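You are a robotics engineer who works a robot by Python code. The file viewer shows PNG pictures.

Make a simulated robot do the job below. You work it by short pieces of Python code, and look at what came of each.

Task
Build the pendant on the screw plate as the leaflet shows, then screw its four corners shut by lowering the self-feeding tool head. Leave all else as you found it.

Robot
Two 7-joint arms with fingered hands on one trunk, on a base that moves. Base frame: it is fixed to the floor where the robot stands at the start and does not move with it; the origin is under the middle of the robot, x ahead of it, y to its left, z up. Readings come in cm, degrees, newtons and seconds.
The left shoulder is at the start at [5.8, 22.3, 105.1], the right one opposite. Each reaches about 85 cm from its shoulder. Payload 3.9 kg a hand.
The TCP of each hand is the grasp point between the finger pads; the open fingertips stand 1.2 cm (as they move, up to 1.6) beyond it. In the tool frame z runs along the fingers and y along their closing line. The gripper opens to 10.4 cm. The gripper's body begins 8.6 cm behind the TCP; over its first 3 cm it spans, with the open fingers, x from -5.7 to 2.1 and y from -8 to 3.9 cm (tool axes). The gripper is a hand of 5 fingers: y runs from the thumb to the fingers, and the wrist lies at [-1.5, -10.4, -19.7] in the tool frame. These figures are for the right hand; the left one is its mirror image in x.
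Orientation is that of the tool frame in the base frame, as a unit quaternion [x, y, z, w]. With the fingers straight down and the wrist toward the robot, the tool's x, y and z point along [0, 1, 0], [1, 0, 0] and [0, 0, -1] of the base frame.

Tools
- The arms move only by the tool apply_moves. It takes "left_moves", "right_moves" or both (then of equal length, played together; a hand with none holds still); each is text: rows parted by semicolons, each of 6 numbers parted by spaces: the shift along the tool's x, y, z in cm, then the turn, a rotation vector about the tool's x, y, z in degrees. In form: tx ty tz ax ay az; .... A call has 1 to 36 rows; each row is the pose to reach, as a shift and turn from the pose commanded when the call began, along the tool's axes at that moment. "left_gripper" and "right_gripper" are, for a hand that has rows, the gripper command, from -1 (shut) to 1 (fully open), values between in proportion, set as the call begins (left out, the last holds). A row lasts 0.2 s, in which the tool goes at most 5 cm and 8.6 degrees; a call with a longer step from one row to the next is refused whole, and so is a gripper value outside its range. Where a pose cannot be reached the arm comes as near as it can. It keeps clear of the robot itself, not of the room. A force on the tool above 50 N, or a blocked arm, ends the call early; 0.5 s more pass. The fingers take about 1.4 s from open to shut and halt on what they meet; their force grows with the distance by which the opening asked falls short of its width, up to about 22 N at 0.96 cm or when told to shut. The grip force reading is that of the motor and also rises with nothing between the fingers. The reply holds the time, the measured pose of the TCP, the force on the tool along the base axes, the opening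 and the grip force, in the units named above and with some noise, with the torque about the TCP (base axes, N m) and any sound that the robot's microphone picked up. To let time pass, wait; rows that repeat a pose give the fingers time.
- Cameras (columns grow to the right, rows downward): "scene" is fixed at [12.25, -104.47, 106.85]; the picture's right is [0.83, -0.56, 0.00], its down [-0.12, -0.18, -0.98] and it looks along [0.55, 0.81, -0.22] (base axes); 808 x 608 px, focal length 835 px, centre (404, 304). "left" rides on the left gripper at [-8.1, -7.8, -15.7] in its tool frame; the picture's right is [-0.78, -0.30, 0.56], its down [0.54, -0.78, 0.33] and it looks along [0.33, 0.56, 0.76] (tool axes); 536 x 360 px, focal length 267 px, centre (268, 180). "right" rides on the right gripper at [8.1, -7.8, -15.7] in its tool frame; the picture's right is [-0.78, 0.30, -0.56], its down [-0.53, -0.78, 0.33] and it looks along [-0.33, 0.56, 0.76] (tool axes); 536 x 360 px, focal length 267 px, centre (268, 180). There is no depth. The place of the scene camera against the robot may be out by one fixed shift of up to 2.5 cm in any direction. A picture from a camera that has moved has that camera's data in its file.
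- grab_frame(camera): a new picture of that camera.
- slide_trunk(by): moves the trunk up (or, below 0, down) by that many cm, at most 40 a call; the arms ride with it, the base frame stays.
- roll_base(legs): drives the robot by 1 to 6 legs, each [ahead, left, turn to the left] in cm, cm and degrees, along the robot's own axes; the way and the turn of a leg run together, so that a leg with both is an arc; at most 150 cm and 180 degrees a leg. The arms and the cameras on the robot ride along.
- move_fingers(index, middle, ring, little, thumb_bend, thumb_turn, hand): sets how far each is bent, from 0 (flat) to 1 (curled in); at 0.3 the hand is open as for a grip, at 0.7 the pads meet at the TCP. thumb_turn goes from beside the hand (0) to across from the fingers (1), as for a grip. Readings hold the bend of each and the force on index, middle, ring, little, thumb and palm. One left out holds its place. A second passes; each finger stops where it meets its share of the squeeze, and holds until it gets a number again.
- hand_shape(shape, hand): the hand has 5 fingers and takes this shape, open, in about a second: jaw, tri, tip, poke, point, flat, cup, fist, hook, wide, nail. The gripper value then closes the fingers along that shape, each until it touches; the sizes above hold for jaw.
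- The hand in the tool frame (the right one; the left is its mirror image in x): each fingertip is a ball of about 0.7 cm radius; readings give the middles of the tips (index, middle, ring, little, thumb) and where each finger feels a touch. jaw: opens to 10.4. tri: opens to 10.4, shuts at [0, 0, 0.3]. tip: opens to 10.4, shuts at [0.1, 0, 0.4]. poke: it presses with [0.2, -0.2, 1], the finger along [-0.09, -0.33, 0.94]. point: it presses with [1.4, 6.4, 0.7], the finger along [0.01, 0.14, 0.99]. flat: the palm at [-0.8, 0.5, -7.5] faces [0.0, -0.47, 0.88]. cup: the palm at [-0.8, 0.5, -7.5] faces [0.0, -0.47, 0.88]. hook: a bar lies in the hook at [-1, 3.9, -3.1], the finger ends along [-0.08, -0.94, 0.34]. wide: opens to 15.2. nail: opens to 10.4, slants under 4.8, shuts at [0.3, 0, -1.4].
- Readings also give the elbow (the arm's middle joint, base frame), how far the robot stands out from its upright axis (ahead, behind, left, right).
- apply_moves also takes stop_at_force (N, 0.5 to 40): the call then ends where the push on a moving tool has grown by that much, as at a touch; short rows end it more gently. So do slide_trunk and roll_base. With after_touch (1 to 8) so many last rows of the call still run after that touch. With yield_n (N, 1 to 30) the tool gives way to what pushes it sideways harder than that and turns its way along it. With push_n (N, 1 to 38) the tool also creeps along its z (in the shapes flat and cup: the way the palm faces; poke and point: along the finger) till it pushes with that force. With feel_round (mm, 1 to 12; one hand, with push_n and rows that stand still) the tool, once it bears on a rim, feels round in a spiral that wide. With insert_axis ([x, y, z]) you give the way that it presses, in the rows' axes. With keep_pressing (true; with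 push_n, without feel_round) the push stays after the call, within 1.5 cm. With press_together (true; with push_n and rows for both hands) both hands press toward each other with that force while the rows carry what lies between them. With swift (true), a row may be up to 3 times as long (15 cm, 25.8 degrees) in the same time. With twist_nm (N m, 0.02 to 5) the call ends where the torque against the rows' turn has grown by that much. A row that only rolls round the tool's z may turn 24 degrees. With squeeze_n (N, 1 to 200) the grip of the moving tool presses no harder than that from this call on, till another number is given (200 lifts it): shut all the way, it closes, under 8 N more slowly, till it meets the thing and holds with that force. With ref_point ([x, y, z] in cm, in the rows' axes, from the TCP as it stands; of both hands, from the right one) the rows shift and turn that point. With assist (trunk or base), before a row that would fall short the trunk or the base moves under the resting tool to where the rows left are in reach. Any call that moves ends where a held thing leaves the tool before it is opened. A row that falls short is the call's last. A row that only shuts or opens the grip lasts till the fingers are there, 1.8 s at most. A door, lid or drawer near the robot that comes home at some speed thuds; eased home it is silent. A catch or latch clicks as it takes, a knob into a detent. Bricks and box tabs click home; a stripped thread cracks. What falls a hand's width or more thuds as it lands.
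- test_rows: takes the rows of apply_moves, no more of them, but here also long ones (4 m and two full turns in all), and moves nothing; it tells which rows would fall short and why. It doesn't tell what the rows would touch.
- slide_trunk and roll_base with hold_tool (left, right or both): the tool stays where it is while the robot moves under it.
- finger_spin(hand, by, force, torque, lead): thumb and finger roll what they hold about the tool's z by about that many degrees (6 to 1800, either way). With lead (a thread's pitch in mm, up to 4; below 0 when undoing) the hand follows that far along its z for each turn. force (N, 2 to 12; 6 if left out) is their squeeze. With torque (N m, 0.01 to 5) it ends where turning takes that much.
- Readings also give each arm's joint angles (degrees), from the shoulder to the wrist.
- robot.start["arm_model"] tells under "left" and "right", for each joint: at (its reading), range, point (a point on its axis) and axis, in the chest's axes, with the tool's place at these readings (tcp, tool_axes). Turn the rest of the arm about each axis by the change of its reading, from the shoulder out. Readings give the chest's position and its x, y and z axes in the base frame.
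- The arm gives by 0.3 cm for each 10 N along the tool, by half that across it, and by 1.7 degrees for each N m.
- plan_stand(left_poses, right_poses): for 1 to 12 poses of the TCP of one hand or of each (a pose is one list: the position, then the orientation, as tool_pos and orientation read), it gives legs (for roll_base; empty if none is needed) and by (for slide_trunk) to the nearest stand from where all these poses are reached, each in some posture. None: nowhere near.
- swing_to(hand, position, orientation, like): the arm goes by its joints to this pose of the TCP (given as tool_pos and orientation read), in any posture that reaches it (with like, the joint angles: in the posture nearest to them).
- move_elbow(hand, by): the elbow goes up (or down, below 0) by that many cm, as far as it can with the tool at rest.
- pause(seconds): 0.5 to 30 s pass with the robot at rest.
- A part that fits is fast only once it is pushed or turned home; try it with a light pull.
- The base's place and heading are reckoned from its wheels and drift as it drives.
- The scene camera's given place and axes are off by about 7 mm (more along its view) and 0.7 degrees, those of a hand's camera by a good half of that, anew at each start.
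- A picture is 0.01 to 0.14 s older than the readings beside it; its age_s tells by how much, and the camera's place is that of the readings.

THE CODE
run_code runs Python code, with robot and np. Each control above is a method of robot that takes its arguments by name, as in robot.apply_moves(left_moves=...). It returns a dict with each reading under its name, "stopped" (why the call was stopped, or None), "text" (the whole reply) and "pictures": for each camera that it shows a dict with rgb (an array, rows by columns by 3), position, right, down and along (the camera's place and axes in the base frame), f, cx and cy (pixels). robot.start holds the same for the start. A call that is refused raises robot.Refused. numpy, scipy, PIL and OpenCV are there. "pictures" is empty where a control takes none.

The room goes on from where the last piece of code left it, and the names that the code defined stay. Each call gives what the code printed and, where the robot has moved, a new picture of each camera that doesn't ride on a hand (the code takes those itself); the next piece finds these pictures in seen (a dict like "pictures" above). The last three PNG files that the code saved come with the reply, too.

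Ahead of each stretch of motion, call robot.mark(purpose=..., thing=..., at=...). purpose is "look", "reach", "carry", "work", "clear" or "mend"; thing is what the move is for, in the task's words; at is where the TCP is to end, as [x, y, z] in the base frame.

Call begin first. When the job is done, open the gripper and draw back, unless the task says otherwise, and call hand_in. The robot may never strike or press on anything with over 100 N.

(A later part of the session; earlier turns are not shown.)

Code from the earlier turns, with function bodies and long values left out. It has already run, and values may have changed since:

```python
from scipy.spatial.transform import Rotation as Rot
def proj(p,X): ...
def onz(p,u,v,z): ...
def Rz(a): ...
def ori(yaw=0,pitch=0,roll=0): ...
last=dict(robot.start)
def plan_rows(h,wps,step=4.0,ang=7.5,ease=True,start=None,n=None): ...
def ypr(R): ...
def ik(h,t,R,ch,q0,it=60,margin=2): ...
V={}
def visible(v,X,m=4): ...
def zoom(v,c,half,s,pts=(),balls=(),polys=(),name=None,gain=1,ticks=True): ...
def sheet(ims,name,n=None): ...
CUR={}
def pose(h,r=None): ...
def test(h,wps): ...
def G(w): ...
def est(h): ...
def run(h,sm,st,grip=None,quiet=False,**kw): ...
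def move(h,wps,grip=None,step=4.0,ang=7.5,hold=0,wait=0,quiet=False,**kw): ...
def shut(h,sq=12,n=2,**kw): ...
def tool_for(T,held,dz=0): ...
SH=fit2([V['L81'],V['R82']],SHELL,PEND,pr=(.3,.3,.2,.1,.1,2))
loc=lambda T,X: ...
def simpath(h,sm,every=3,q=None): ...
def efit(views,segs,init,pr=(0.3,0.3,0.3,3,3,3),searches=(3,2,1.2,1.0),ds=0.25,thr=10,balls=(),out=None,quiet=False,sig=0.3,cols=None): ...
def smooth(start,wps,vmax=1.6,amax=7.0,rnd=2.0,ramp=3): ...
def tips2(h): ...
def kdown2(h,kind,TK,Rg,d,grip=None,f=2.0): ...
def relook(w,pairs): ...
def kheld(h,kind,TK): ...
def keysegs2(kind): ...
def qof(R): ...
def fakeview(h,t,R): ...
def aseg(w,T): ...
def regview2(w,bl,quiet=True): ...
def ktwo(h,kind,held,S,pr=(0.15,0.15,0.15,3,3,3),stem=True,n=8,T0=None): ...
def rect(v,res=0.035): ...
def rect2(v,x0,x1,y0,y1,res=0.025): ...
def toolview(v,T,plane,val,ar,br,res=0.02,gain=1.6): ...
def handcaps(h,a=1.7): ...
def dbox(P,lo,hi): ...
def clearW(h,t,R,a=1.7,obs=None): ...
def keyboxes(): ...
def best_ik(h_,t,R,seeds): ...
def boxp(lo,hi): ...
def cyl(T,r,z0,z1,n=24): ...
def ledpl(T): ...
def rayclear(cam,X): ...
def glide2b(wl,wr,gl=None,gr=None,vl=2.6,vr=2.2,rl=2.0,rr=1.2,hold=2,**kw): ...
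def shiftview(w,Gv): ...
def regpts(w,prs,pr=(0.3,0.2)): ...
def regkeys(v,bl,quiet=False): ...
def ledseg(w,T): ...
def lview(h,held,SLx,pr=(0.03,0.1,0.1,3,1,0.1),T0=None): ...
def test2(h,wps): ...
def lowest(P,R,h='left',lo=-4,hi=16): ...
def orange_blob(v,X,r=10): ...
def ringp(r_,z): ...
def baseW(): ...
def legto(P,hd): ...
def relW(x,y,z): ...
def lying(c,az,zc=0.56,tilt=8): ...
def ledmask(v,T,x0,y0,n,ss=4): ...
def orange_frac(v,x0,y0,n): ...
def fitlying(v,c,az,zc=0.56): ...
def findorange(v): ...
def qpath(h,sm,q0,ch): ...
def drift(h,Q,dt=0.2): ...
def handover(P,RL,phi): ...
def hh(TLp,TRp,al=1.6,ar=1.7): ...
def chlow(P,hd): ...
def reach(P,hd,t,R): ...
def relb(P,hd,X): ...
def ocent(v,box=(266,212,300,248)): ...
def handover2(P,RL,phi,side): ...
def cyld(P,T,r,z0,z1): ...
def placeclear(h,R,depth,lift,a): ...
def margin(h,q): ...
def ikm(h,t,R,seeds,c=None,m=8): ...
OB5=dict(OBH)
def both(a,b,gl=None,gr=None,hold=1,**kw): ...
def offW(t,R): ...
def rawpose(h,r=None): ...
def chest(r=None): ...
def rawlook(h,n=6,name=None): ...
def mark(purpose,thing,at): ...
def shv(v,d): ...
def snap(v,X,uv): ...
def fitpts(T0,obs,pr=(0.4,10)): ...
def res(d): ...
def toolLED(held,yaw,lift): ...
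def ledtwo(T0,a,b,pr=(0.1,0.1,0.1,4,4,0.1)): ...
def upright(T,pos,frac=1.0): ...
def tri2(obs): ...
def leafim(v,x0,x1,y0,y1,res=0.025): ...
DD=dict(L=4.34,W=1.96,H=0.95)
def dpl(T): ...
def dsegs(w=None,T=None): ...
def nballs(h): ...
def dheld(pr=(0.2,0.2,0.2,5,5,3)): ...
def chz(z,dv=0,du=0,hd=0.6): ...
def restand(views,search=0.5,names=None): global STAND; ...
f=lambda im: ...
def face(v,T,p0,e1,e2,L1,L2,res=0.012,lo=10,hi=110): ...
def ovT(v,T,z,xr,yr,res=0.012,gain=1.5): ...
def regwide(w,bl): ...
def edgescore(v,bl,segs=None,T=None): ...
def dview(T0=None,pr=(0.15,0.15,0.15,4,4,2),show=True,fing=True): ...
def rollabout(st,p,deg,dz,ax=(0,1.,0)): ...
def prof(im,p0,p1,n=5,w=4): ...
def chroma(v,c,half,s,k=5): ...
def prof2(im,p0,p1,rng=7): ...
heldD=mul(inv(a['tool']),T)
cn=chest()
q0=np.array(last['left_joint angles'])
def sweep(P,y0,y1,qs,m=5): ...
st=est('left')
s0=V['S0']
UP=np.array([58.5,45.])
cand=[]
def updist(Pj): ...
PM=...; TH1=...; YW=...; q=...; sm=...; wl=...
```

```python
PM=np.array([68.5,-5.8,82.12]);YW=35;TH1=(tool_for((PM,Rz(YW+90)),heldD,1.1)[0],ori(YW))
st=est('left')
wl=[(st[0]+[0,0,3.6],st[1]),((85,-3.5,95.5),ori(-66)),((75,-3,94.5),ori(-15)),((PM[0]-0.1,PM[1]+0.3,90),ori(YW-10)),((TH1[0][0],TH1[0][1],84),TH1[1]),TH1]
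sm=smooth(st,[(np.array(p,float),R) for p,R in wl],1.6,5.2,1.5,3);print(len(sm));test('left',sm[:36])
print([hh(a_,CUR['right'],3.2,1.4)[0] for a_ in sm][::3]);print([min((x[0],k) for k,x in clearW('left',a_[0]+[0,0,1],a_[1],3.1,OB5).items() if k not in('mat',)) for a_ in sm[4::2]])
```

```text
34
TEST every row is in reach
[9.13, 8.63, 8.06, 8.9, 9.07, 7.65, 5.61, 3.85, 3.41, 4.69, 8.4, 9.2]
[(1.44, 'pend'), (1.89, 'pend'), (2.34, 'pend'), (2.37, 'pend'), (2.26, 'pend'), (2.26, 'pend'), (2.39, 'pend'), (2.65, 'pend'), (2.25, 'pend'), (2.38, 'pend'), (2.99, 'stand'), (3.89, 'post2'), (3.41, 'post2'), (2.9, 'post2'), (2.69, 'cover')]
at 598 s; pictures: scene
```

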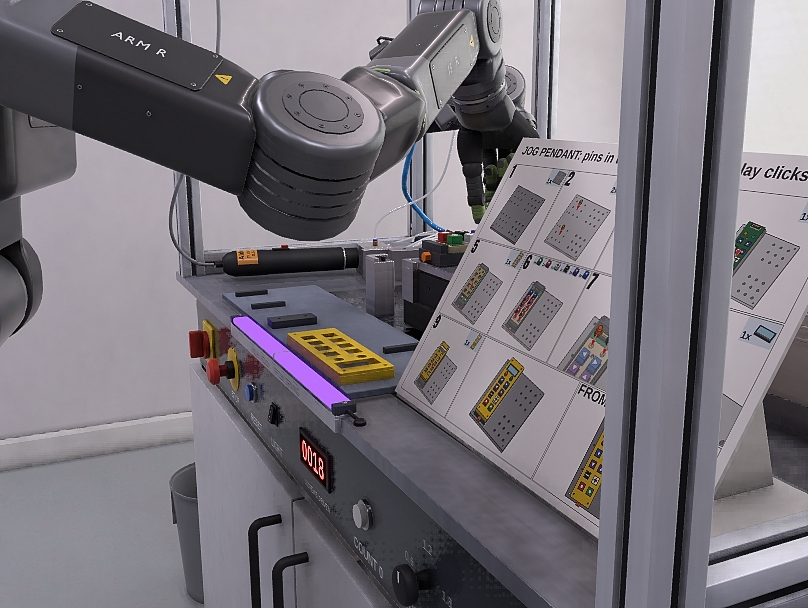

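```python
mark('mend','display',TH1[0])
r=run('left',sm+[sm[-1]],st,-1,squeeze_n=3);print(r.get('left_touch'))
vl,T,h=dheld(pr=(0.2,0.2,0.2,15,15,3));zoom(vl,proj(vl,T[0]),100,5,polys=dpl(T),gain=1.4,name='z.png');print(T[0],Rot.from_matrix(T[1]).as_euler('ZYX',degrees=True))
```

```text
left t=605.3 [67.92 -5.11 80.89] ypr [34.87  0.01  0.41] F [-0.53 -0.49  0.6 ] T [-0.02  0.04  0.02] w 3.98 g 2.9 ff [3.8, 0.0, 0.1, 0.0, 3.8, 0.0] q [77.3, 27.5, -105.8, 116.1, 45.8, -106.5, 143.1] elb [ 65.72  17.63 109.01]
  >> left_touch [[-0.26, 2.24, -1.4], None, None, None, [-0.09, -2.15, -1.5]]
[[-0.26, 2.24, -1.4], None, None, None, [-0.09, -2.15, -1.5]]
efit d [-0.03 -0.09  0.   -1.19 -0.75 -0.95] [(70, 0.07)]
held [-0.66  0.01 -2.04] [ 0.03  1.39 -0.98]
[68.32 -5.8  82.99] [123.7   -0.27   1.16]
at 605 s; pictures: scene, z.png
```

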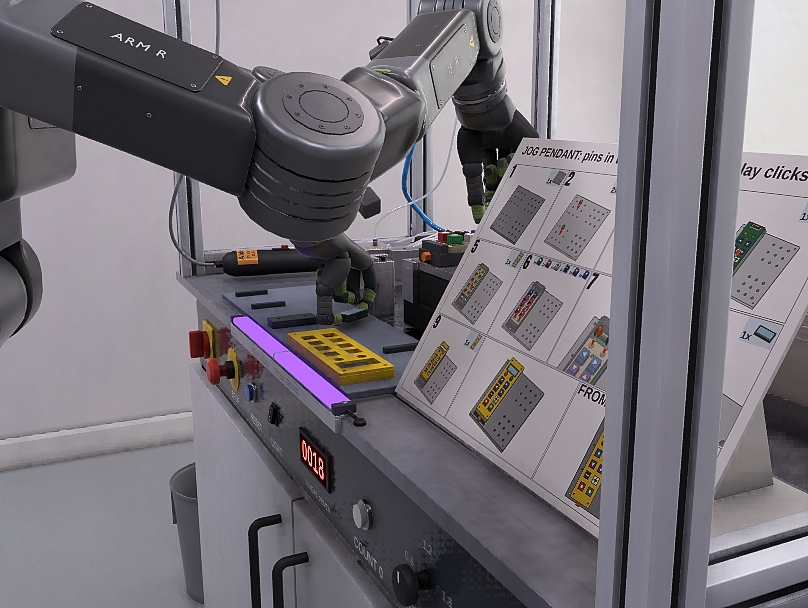

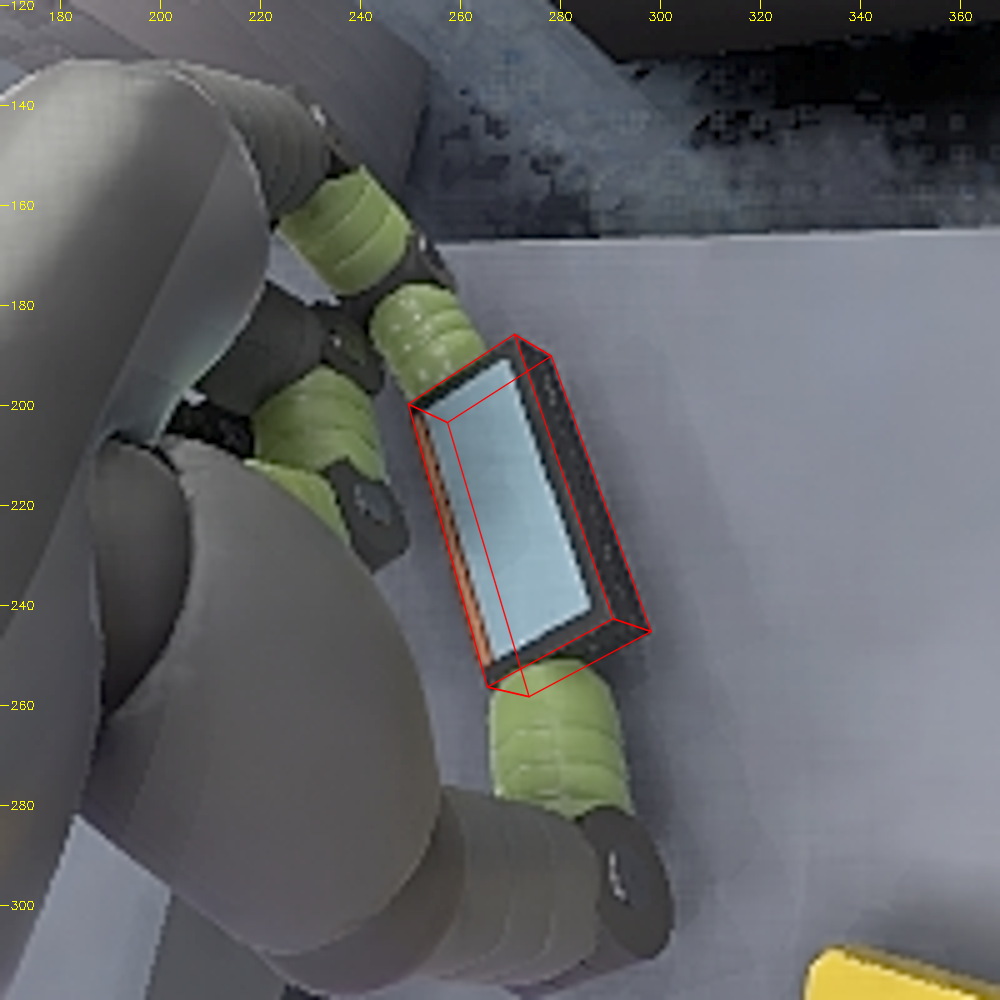

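```python
st=est('left');r=move('left',[(st[0]+[0,0,-0.6],st[1])],step=0.12,stop_at_force=2.0);print(r.get('left_touch'))
st=est('left');r=run('left',[(st[0]+[0,0,0.1],st[1])]*3,st,G(4.65));print(r.get('left_touch'),r['left_fingertips'][0],r['left_fingertips'][4])
vl=rawlook('left',8);T=efit([vl],dsegs,(np.r_[T[0][:2],82.13],Rz(123.7)),pr=(0.3,0.3,0.1,0.1,0.1,4),ds=0.15,searches=(4,2.5,1.5,1),balls=nballs('left'));azd=np.degrees(np.arctan2(T[1][1,0],T[1][0,0]));print(T[0],azd,loc(CUR['left'],T[0]))
zoom(vl,proj(vl,T[0]),60,8,polys=dpl(T),gain=1.4,name='z.png');
```

```text
STOPPED: stopped in row 5 (left hand): the force on the tool changed by as much as was asked; the commanded pose now lies on the row's line, as far along as the tool got
left t=607.4 [67.93 -5.38 80.35] ypr [34.87  0.01  0.41] F [0.71 0.01 2.  ] T [ 0.   -0.01 -0.02] w 4.0 g 3.4 ff [4.8, 0.1, 0.1, 0.0, 4.5, 0.0] q [76.6, 27.1, -106.1, 115.6, 45.2, -106.3, 143.3] elb [ 65.43  17.84 108.33]
  >> left_touch [[-0.27, 2.25, -1.32], None, None, None, [-0.14, -2.2, -1.28]]
  >> stopped in row 5 (left hand) the force on the tool changed by as much as was asked; the commanded pose now lies on the row's line, as far along as the tool got
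[[-0.27, 2.25, -1.32], None, None, None, [-0.14, -2.2, -1.28]]
left t=609.1 [67.79 -5.35 80.47] ypr [34.87  0.01  0.41] F [ 0.   0.  -0.6] T [0.01 0.01 0.01] w 4.49 g 0.0 ff [0.0, 0.0, 0.0, 0.0, 0.1, 0.0] q [76.7, 27.2, -106.0, 115.7, 45.3, -106.4, 143.3] elb [ 65.51  17.87 108.48]
  >> left_mean force [-0.24, 0.26, 0.13]
None [-0.19, 3.0, -1.45] [-0.1, -3.12, -1.5]
efit d [-0.17 -0.05 -0.   -0.   -0.    1.41] [(70, 0.06)]
[68.15 -5.84 82.13] 125.10593529893147 [-0.54  0.01 -1.62]
at 609 s; pictures: scene, z.png
```

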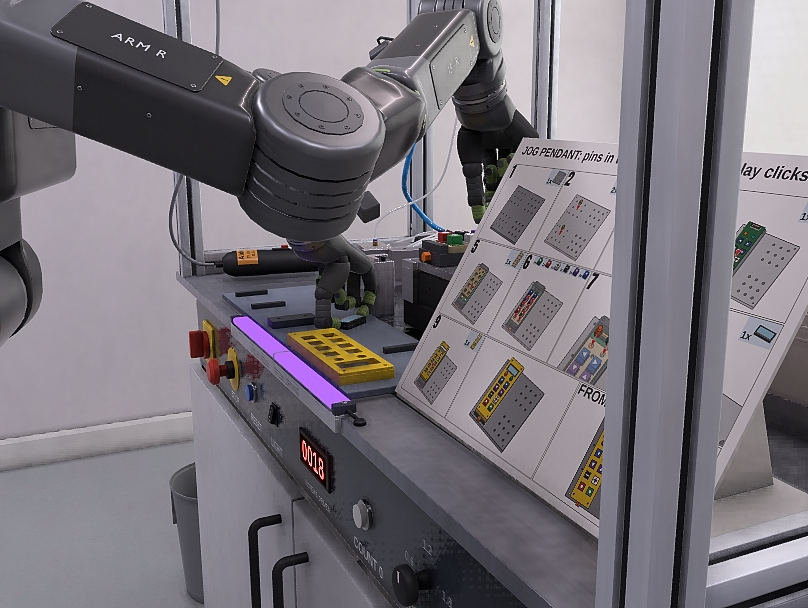

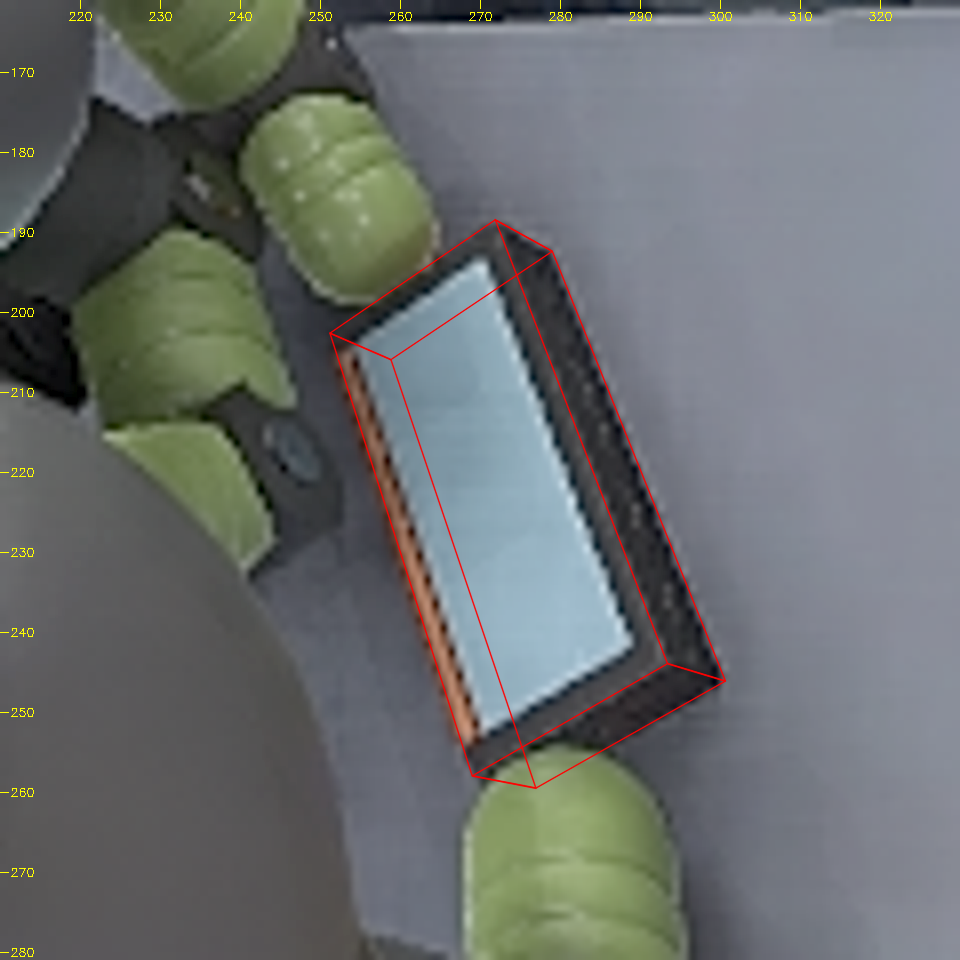

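```python
import inspect
print(DD, heldD, SH, pose('left'), pose('right'))
vl=rawlook('left',8,'l.png'); vr=rawlook('right',8,'r.png')
```

```text
{'L': 4.34, 'W': 1.96, 'H': 0.95} (array([-0.6 ,  0.09, -2.04]), array([[ 1.  ,  0.  , -0.02],
       [ 0.  , -1.  ,  0.02],
       [-0.02, -0.02, -1.  ]])) (array([86.29, -9.77, 89.03]), array([[ 1.,  0., -0.],
       [-0.,  1., -0.],
       [ 0.,  0.,  1.]])) (array([67.83, -5.4 , 80.51]), array([[-0.57,  0.82, -0.  ],
       [ 0.82,  0.57,  0.  ],
       [ 0.  , -0.  , -1.  ]])) (array([ 79.9 , -19.23,  96.63]), array([[-0.58,  0.82, -0.01],
       [ 0.82,  0.58, -0.  ],
       [ 0.  , -0.01, -1.  ]]))
at 609 s; pictures: l.png, r.png
```

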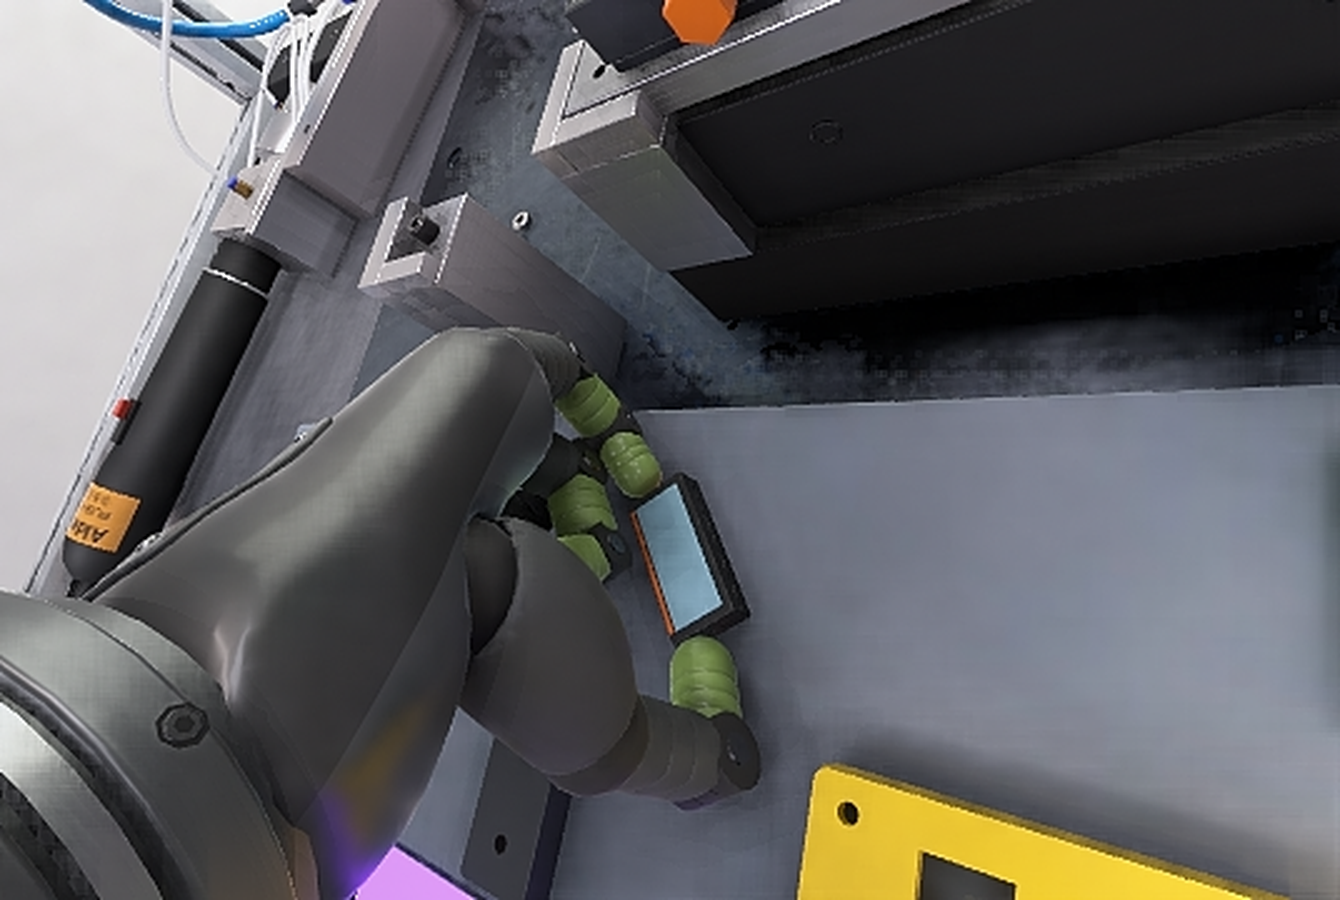

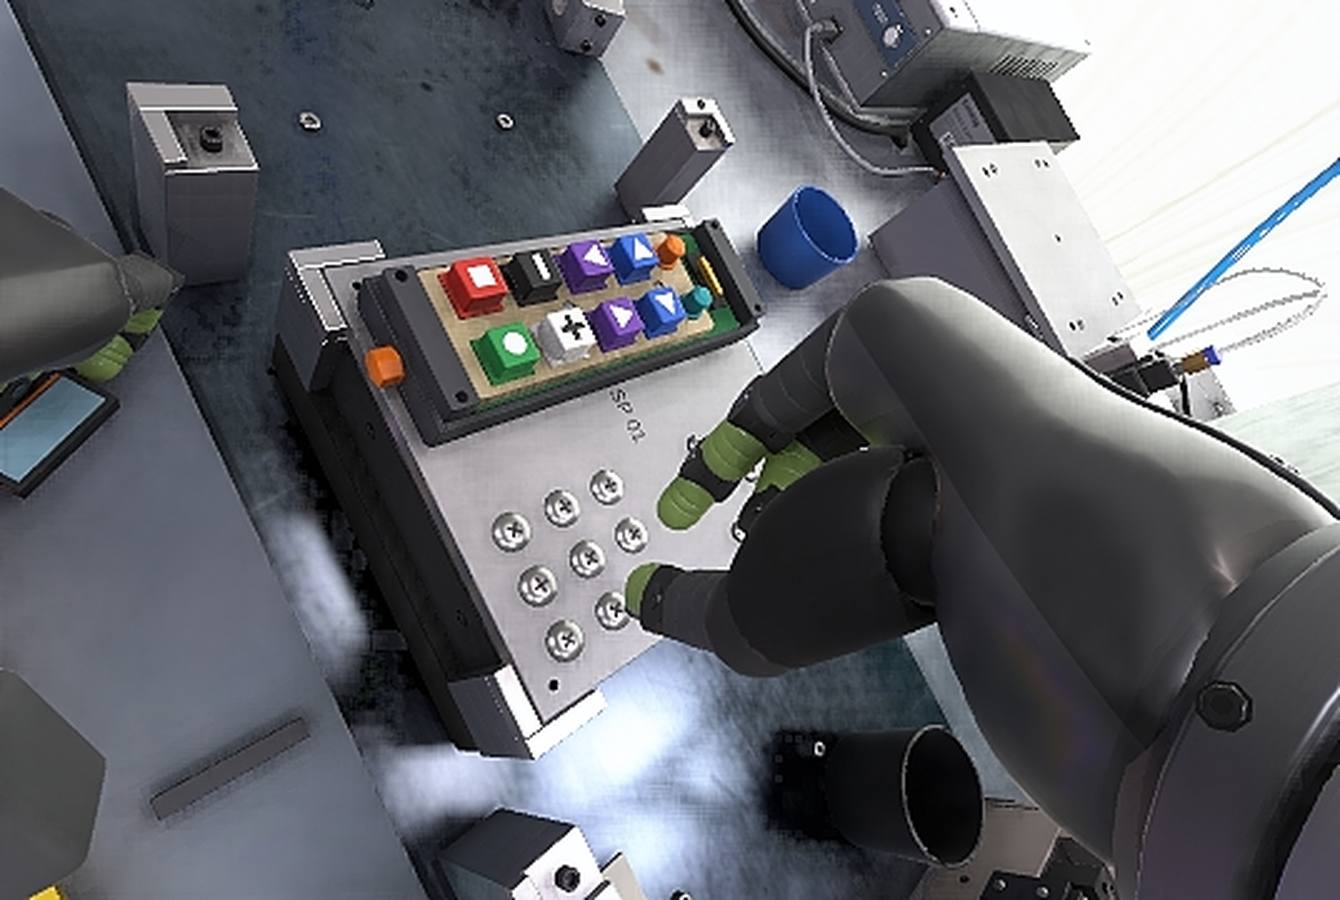

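```python
vl,T,h=dheld(pr=(0.3,0.3,0.2,3,3,4));print(T[0],np.degrees(np.arctan2(T[1][1,0],T[1][0,0])),T[1])
Td=T
yaw0=ypr(pose('left')[1])[0];az=np.degrees(np.arctan2(T[1][1,0],T[1][0,0]));print(yaw0,az)
yaw1=az-90-180
R1=ori(yaw1);c=np.array([T[0][0],T[0][1],0]);p1=c+R1@[0.57,0,0]
print(yaw1,p1,CUR['left'][0],pose('left')[0],est('left')[0])
off=est('left')[0]-CUR['left'][0];print('off',off)
st=est('left');z0=st[0][2]
wps=[(st[0]+[0,0,2.0],st[1])]
for k in range(1,7):
    y=yaw0+(yaw1-yaw0)*k/6;Rk=ori(y);wps.append((np.r_[(c+Rk@[0.57,0,0]+off)[:2],z0+2.3],Rk))
sm=smooth(st,wps,vmax=1.0,amax=8.2,rnd=0.6,ramp=3);print(len(sm))
q=np.array(last['left_joint angles']);ch=chest()
for i,(p,Q) in enumerate(sm):
    q,e,P=ik('left',p,Q,ch,q)
    if i%3==0 or i==len(sm)-1:
        cl=clearW('left',p,Q,3.0,OB5);print(i,np.round(p,1),round(ypr(Q)[0]),np.round(q),round(e,2),round(updist(P),1),{k:v for k,v in cl.items() if v[0]<3 and k!='mat'},hh((p,Q),pose('right'),3.0,1.2))
```

```text
efit d [ 0.13 -0.03 -0.11 -2.74 -2.61  0.72] [(52, 0.04)]
held [-0.7   0.18 -1.93] [-0.57  3.75  0.66]
[68.38 -5.87 82.44] 125.37265923098057 [[-0.58 -0.82 -0.01]
 [ 0.81 -0.58  0.04]
 [-0.04  0.01  1.  ]]
34.91972454207738 125.37265923098057
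-144.62734076901944 [68.71 -6.34  0.  ] [67.83 -5.4  80.51] [67.83 -5.4  80.51] [67.84 -5.4  80.51]
off [ 0.01  0.   -0.01]
26
0 [67.8 -5.4 80.8] 35 [  77.   27. -106.  116.   46. -106.  143.] 0.0 23.2 {'cover': (2.14, 1), 'holder': (2.28, 3)} (9.65, 7, 1)
3 [68.  -5.4 82.6] 26 [  80.   30. -107.  120.   44. -104.  137.] 0.0 22.1 {'holder': (2.75, 1)} (10.54, 6, 7)
6 [68.4 -5.3 82.8] 2 [  85.   37. -113.  126.   34.  -88.  118.] 0.0 18.1 {'post2': (2.53, 3), 'holder': (1.53, 1)} (12.42, 7, 7)
9 [68.6 -5.4 82.8] -23 [  89.   44. -119.  128.   28.  -67.   97.] 0.0 13.9 {'stand': (2.99, 3), 'post2': (1.22, 4), 'holder': (0.77, 1)} (14.06, 0, 1)
12 [68.8 -5.5 82.8] -47 [  96.   49. -126.  124.   31.  -43.   74.] 0.0 11.3 {'stand': (1.6, 4), 'post2': (2.35, 4), 'holder': (1.36, 1)} (13.62, 0, 1)
15 [68.9 -5.7 82.8] -71 [ 108.   43. -141.  117.   46.  -17.   47.] 0.02 13.7 {'stand': (1.21, 4), 'holder': (2.58, 1), 'pend': (1.98, 4)} (13.25, 3, 0)
18 [68.9 -5.9 82.8] -96 [ 100.   46. -129.  108.  113.  -24.  -42.] 0.02 12.6 {'stand': (1.83, 4), 'pend': (2.43, 4)} (11.96, 4, 0)
21 [68.9 -6.2 82.8] -120 [  92.   44. -116.   98.  125.  -46.  -74.] 0.0 14.2 {'stand': (2.83, 4), 'cover': (2.87, 0), 'post2': (2.33, 1), 'pend': (1.72, 4)} (11.31, 4, 1)
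24 [68.7 -6.3 82.8] -142 [  89.   38. -112.   90.  129.  -61.  -93.] 0.0 17.6 {'stand': (2.67, 6), 'cover': (2.48, 0), 'post2': (2.5, 1), 'pend': (1.01, 6)} (11.04, 6, 0)
25 [68.7 -6.3 82.8] -145 [  89.   37. -112.   89.  129.  -63.  -95.] 0.01 18.1 {'stand': (2.64, 6), 'cover': (2.49, 0), 'post2': (2.61, 1), 'pend': (0.83, 6)} (10.58, 6, 0)
at 609 s; pictures: none, as the robot has not moved
```

```python
vl=rawlook('left',8);vr=rawlook('right',8);vl['nomask']=False;vr['nomask']=False
vr2=regwide(vr,[])
T0=(np.array([68.2,-5.8,82.12]),Rz(125.2))
Td=efit([vl],dsegs,T0,pr=(0.3,0.3,0.01,0.1,0.1,4),ds=0.15,searches=(4,2,1),balls=nballs('left'));print(Td[0],loc(vl['tool'],Td[0]),np.degrees(np.arctan2(Td[1][1,0],Td[1][0,0])))
Td2=efit([vr2],dsegs,T0,pr=(0.3,0.3,0.01,0.1,0.1,4),ds=0.15,searches=(4,2,1),balls=nballs('left'));print(Td2[0],np.degrees(np.arctan2(Td2[1][1,0],Td2[1][0,0])))
sheet([zoom(vl,proj(vl,Td[0]),50,8,polys=dpl(Td),gain=1.4),zoom(vr2,proj(vr2,Td[0]),40,10,polys=dpl(Td),gain=1.4)],'z.png')
OB6=dict(OB5);OB6['pend']=([77.5,-12.8,89],[95.1,-6.75,91.8]);OB6['keys']=([79.5,-12,89],[92,-7.7,92.9]);OB6['knob']=([76.2,-10.5,89.3],[77.6,-9,91.3])
R1=ori(-144.8);p1=np.r_[(Td[0]+R1@[0.57,0,0])[:2],80.5]
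print(p1,clearW('left',p1,R1,3.1,OB6))
print(tips2('left'),CUR['left'][0])
```

```text
efit d [ 0.01  0.   -0.01  0.05 -0.01  0.02] [(223, 0.13)]
efit d [-0.05 -0.04  0.    0.   -0.   -0.09] [(56, 0.06)]
[68.15 -5.84 82.12] [-0.54  0.02 -1.61] 125.11034112456595
efit d [ 0.03 -0.03  0.    0.   -0.   -0.23] [(53, 0.03)]
[68.23 -5.83 82.12] 124.96998407283722
[68.48 -6.3  80.5 ] {'post': (15.17, 4), 'lip': (15.16, 4), 'stand': (0.72, 6), 'bar': (15.42, 4), 'cover': (1.89, 0), 'mat': (-1.95, 1), 'post2': (1.98, 6), 'holder': (4.38, 0), 'pend': (1.03, 6), 'tool': (22.43, 7), 'strip': (6.78, 0), 'estop': (20.03, 0), 'panel': (7.07, 0), 'barA': (14.01, 1), 'keys': (2.7, 6), 'knob': (1.58, 4), 'leaf': (18.73, 4)}
[[70.4  -3.84 81.96]
 [65.33 -7.27 82.02]] [67.83 -5.4  80.51]
at 609 s; pictures: z.png
```

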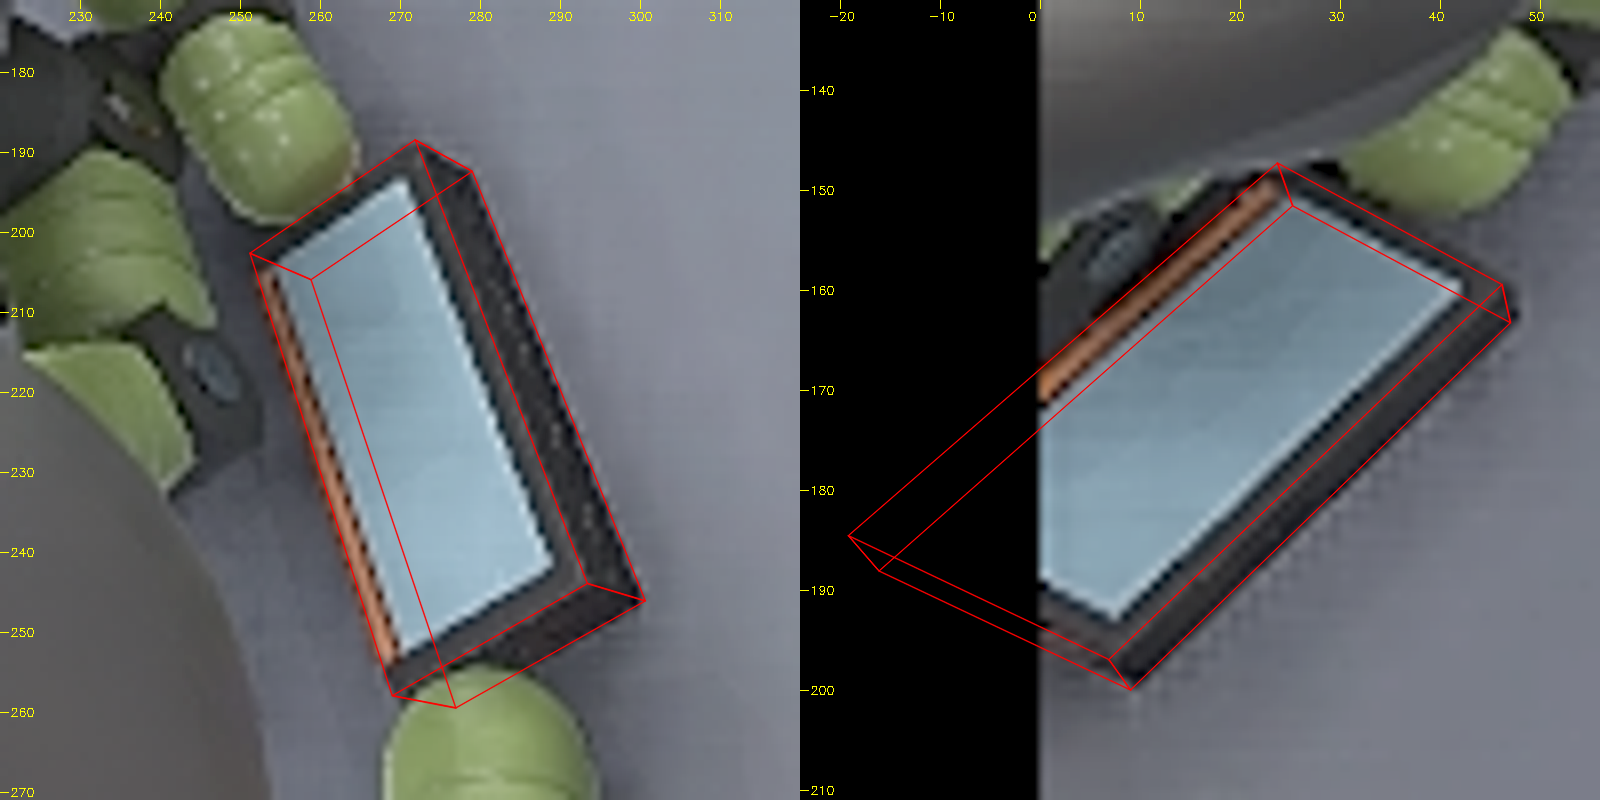

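```python
st=est('left');z0=st[0][2];c=np.array([68.17,-5.84,0]);yaw0=34.9;yaw1=-144.9
wps=[(st[0]+[0,0,2.0],st[1])]
for k in range(1,7):
    y=yaw0+(yaw1-yaw0)*k/6;Rk=ori(y);wps.append((np.r_[(c+Rk@[0.57,0.05*k/6,0])[:2],z0+(2.4 if k<6 else 1.7)],Rk))
mark('mend','display',np.r_[wps[-1][0][:2],80.5])
sm=smooth(st,wps,vmax=1.0,amax=8.0,rnd=0.6,ramp=3);sm+=[sm[-1]]
r=run('left',sm,st,stop_at_force=10)
vl=rawlook('left',8,'l.png');vl['nomask']=False
T1=efit([vl],dsegs,Td,pr=(0.4,0.4,0.01,0.1,0.1,3),ds=0.15,searches=(6,3,1.5,1),balls=nballs('left'));print(T1[0],loc(vl['tool'],T1[0]),np.degrees(np.arctan2(T1[1][1,0],T1[1][0,0])),ypr(vl['tool'][1]))
zoom(vl,proj(vl,T1[0]),50,9,polys=dpl(T1),gain=1.4,name='z.png');print(last['left_fingertips'])
```

```text
left t=615.4 [68.61 -6.25 82.23] ypr [-144.82    0.06   -0.1 ] F [-1.04 -0.47  0.4 ] T [-0.01 -0.02  0.01] w 4.49 g 0.1 ff [0.0, 0.0, 0.0, 0.1, 0.0, 0.0] q [87.7, 37.4, -110.7, 88.9, 127.4, -63.4, -94.3] elb [ 65.34  23.17 114.35]
efit d [-0.02  0.05  0.   -0.02  0.01 -0.02] [(70, 0.08)]
[68.14 -5.78 82.12] [-0.68  0.04  0.16] 125.09213970930948 [-144.8     0.12   -0.16]
[[-0.19, 3.0, -1.45], [0.97, -0.42, -4.75], [2.42, -0.72, -5.54], [3.67, -0.83, -6.19], [-0.1, -3.12, -1.5]]
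at 615 s; pictures: scene, l.png, z.png
```

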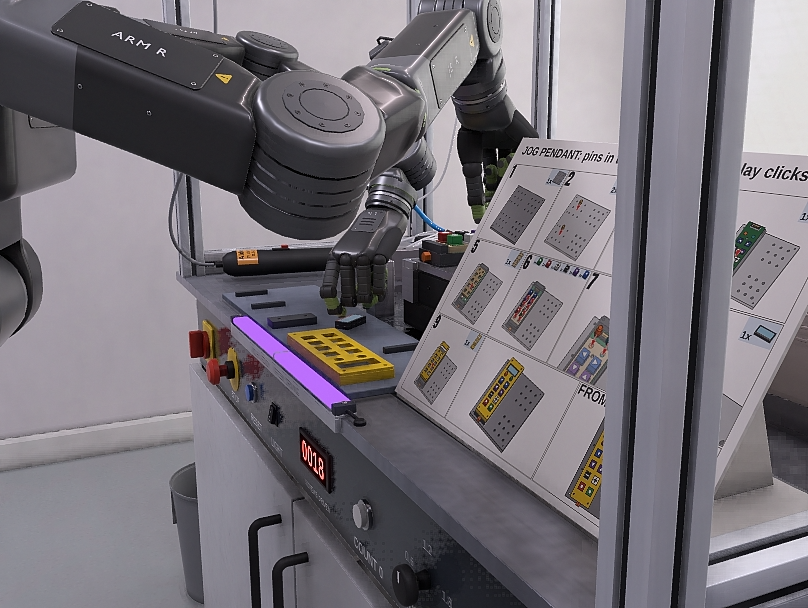

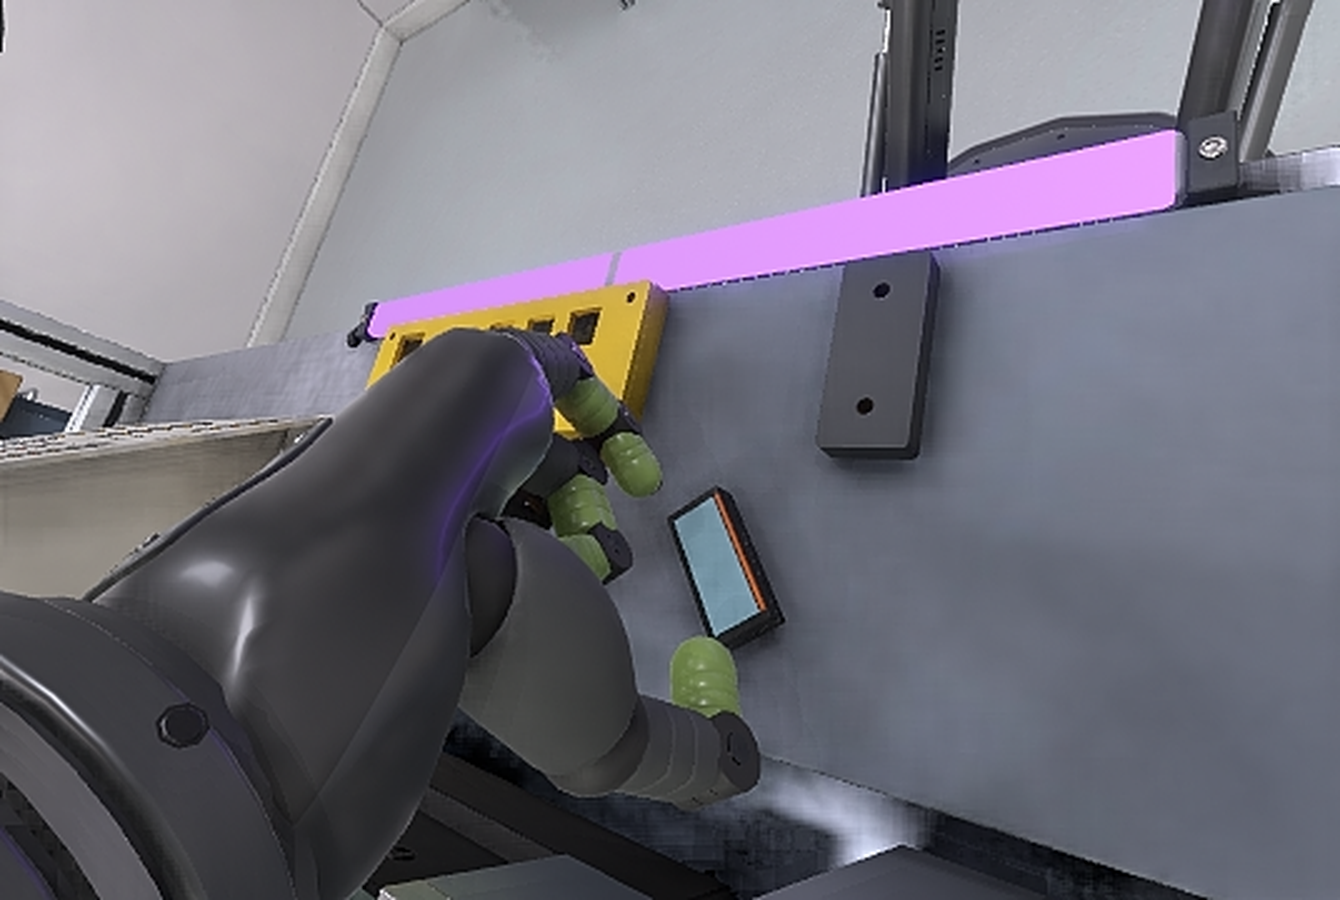

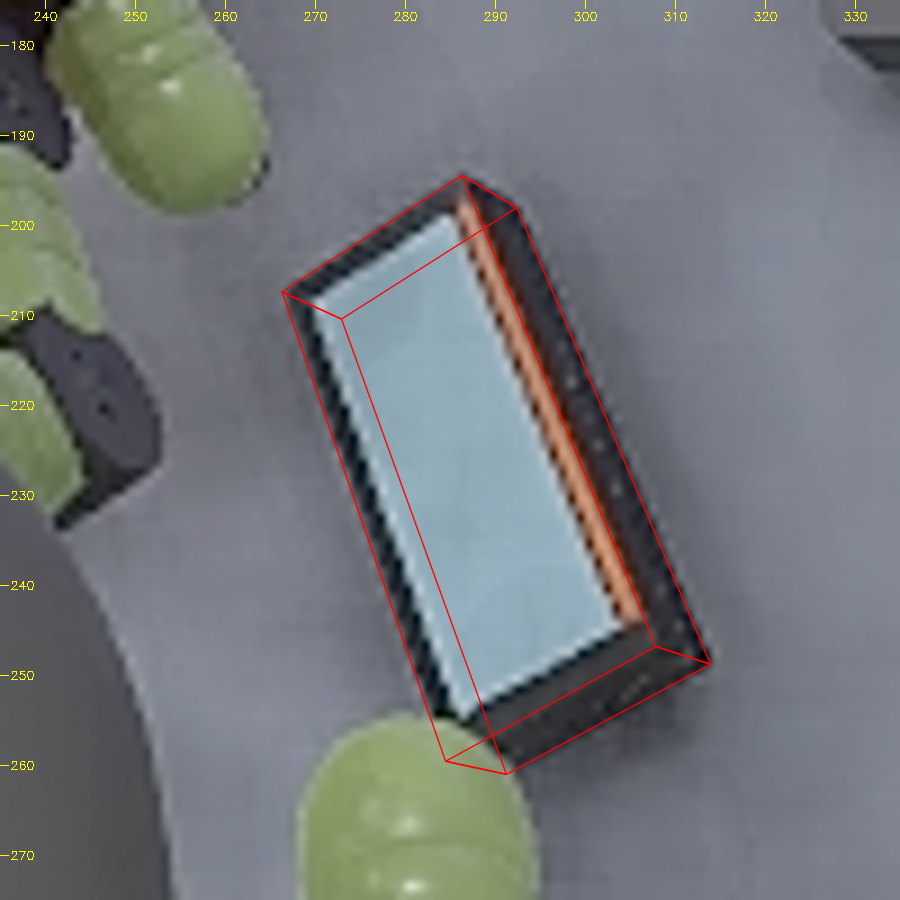

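```python
st=est('left');d=st[1]@[-0.13,0.05,0]
r=move('left',[(st[0]+d+[0,0,-0.5],st[1]),(st[0]+d+[0,0,-1.2],st[1]),(np.r_[(st[0]+d)[:2],80.35],st[1])],step=0.35,stop_at_force=3)
vl=rawlook('left',8);vl['nomask']=False
T1=efit([vl],dsegs,T1,pr=(0.3,0.3,0.01,0.1,0.1,3),ds=0.15,searches=(4,2,1),balls=nballs('left'));print(T1[0],loc(vl['tool'],T1[0]),np.degrees(np.arctan2(T1[1][1,0],T1[1][0,0])),ypr(vl['tool'][1]))
zoom(vl,proj(vl,T1[0]),50,9,polys=dpl(T1),gain=1.4,name='z.png');print(last['left_fingertips'])
```

```text
STOPPED: stopped in row 7 (left hand): the force on the tool changed by as much as was asked; the commanded pose now lies on the row's line, as far along as the tool got
left t=617.6 [68.48 -6.26 80.43] ypr [-144.72    0.06   -0.1 ] F [-0.36  0.35  0.3 ] T [ 0.08 -0.04  0.01] w 4.6 g 0.0 ff [0.0, 0.1, 0.1, 0.0, 1.0, 0.1] q [85.6, 37.1, -110.7, 87.9, 126.3, -62.2, -95.1] elb [ 65.68  23.24 113.36]
  >> left_touch [None, None, None, None, [0.28, -2.65, -0.64]]
  >> stopped in row 7 (left hand) the force on the tool changed by as much as was asked; the commanded pose now lies on the row's line, as far along as the tool got
efit d [-0.13  0.05  0.   -0.01  0.01  0.18] [(54, 0.04)]
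[68.01 -5.73 82.12] [-0.5  -0.06 -1.63] 125.2740879499728 [-144.58    0.09   -0.2 ]
[[-0.19, 3.0, -1.45], [0.97, -0.42, -4.75], [2.42, -0.72, -5.54], [3.67, -0.83, -6.19], [-0.1, -3.12, -1.5]]
at 618 s; pictures: scene, z.png
```

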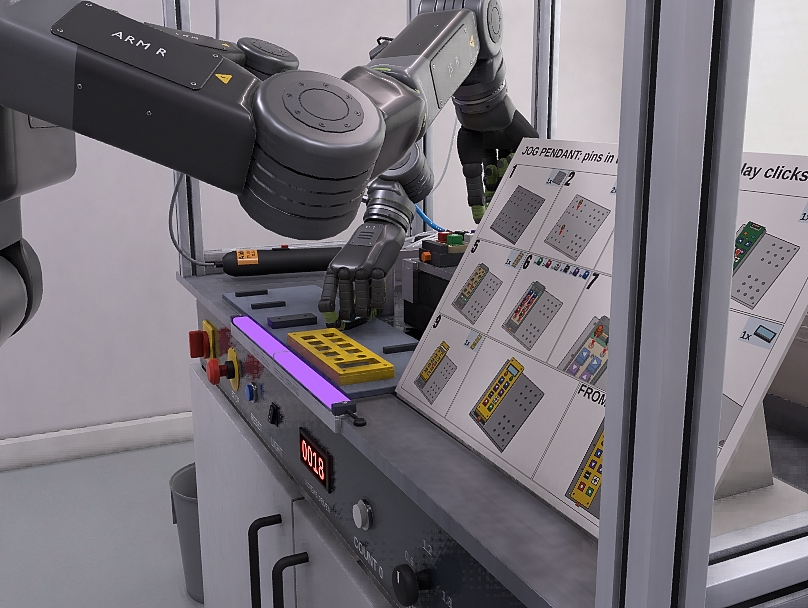

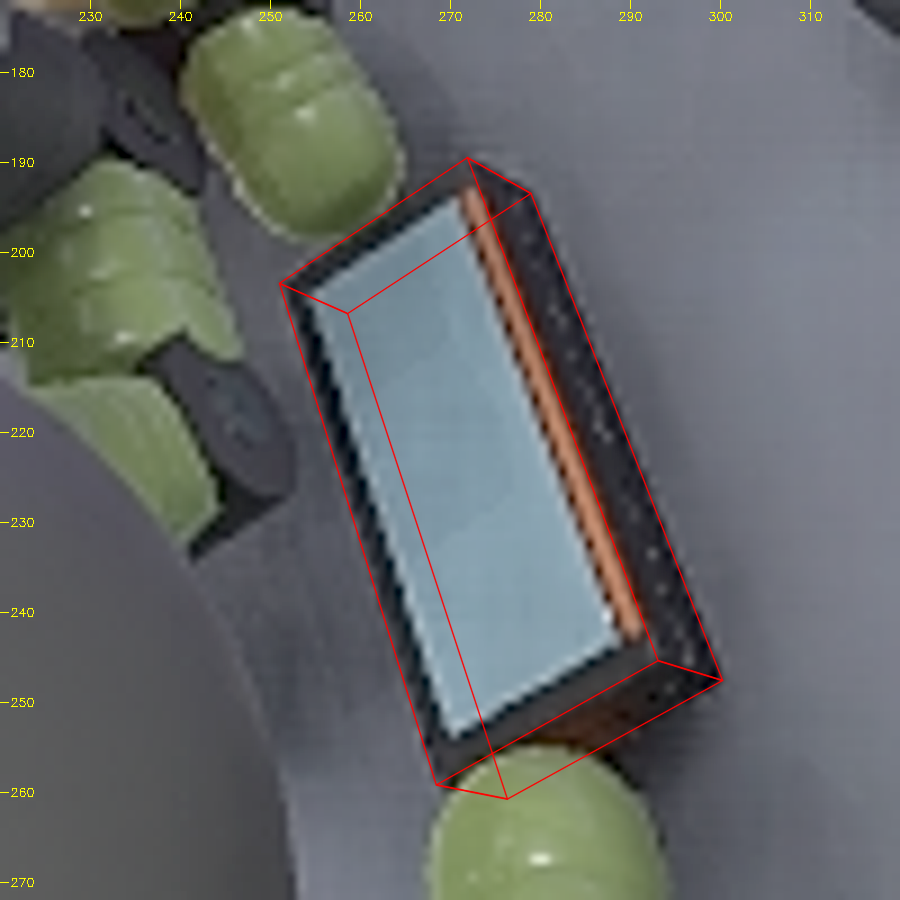

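```python
r=shut('left',3,3,push_n=2)
f=r['left_finger forces']
if min(f[0],f[4])<1.5: r=shut('left',3,2)
st=est('left');mark('carry','display',[92.9,-9.8,90.1])
r=move('left',[(st[0]+[0,0,0.3],st[1]),(st[0]+[-0.2,0,2.0],st[1])],step=0.5,hold=1)
heldD=(np.array([-0.5,-0.06,-1.7]),np.diag([1.,-1,-1]))
vl,T,h=dheld(pr=(0.15,0.1,0.2,3,6,3));zoom(vl,proj(vl,T[0]),50,9,polys=dpl(T),gain=1.4,name='z.png');print(last['left_fingertips'],last['left_touch'])
```

```text
left t=619.2 [68.49 -6.26 80.38] ypr [-144.72    0.06   -0.1 ] F [-0.16  0.38  2.5 ] T [ 0.02  0.03 -0.02] w 4.12 g 3.2 ff [3.8, 0.0, 0.1, 0.1, 3.6, 0.1] q [85.4, 37.1, -110.6, 87.8, 126.3, -62.3, -95.2] elb [ 65.68  23.24 113.36]
  >> left_mean force [0.27, 0.28, 2.42]
  >> left_touch [[-0.23, 2.33, -1.16], None, None, None, [0.01, -2.23, -1.28]]
[[-0.08, 2.74, -1.43], [0.95, -0.42, -5.34], [2.55, -0.62, -5.94], [3.64, -0.73, -6.59], [-0.08, -2.85, -1.48]]
left t=620.6 [68.2  -6.26 82.24] ypr [-144.72    0.06   -0.1 ] F [0.18 0.13 0.2 ] T [-0.    0.02 -0.02] w 4.12 g 3.1 ff [2.2, 0.0, 0.0, 0.0, 2.1, 0.0] q [87.2, 38.2, -109.8, 90.1, 126.2, -63.3, -93.2] elb [ 65.39  23.49 114.16]
  >> left_touch [[-0.08, 2.17, -1.44], None, None, None, [-0.11, -2.2, -1.47]]
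efit d [-0.08  0.02 -0.01 -1.44 -1.43  0.45] [(70, 0.05)]
held [-0.56 -0.01 -1.69] [ 0.33 -2.01  0.44]
[[-0.08, 2.74, -1.43], [0.95, -0.42, -5.34], [2.55, -0.62, -5.94], [3.64, -0.73, -6.59], [-0.08, -2.85, -1.48]] [[-0.08, 2.17, -1.44], None, None, None, [-0.11, -2.2, -1.47]]
at 621 s; pictures: scene, z.png
```

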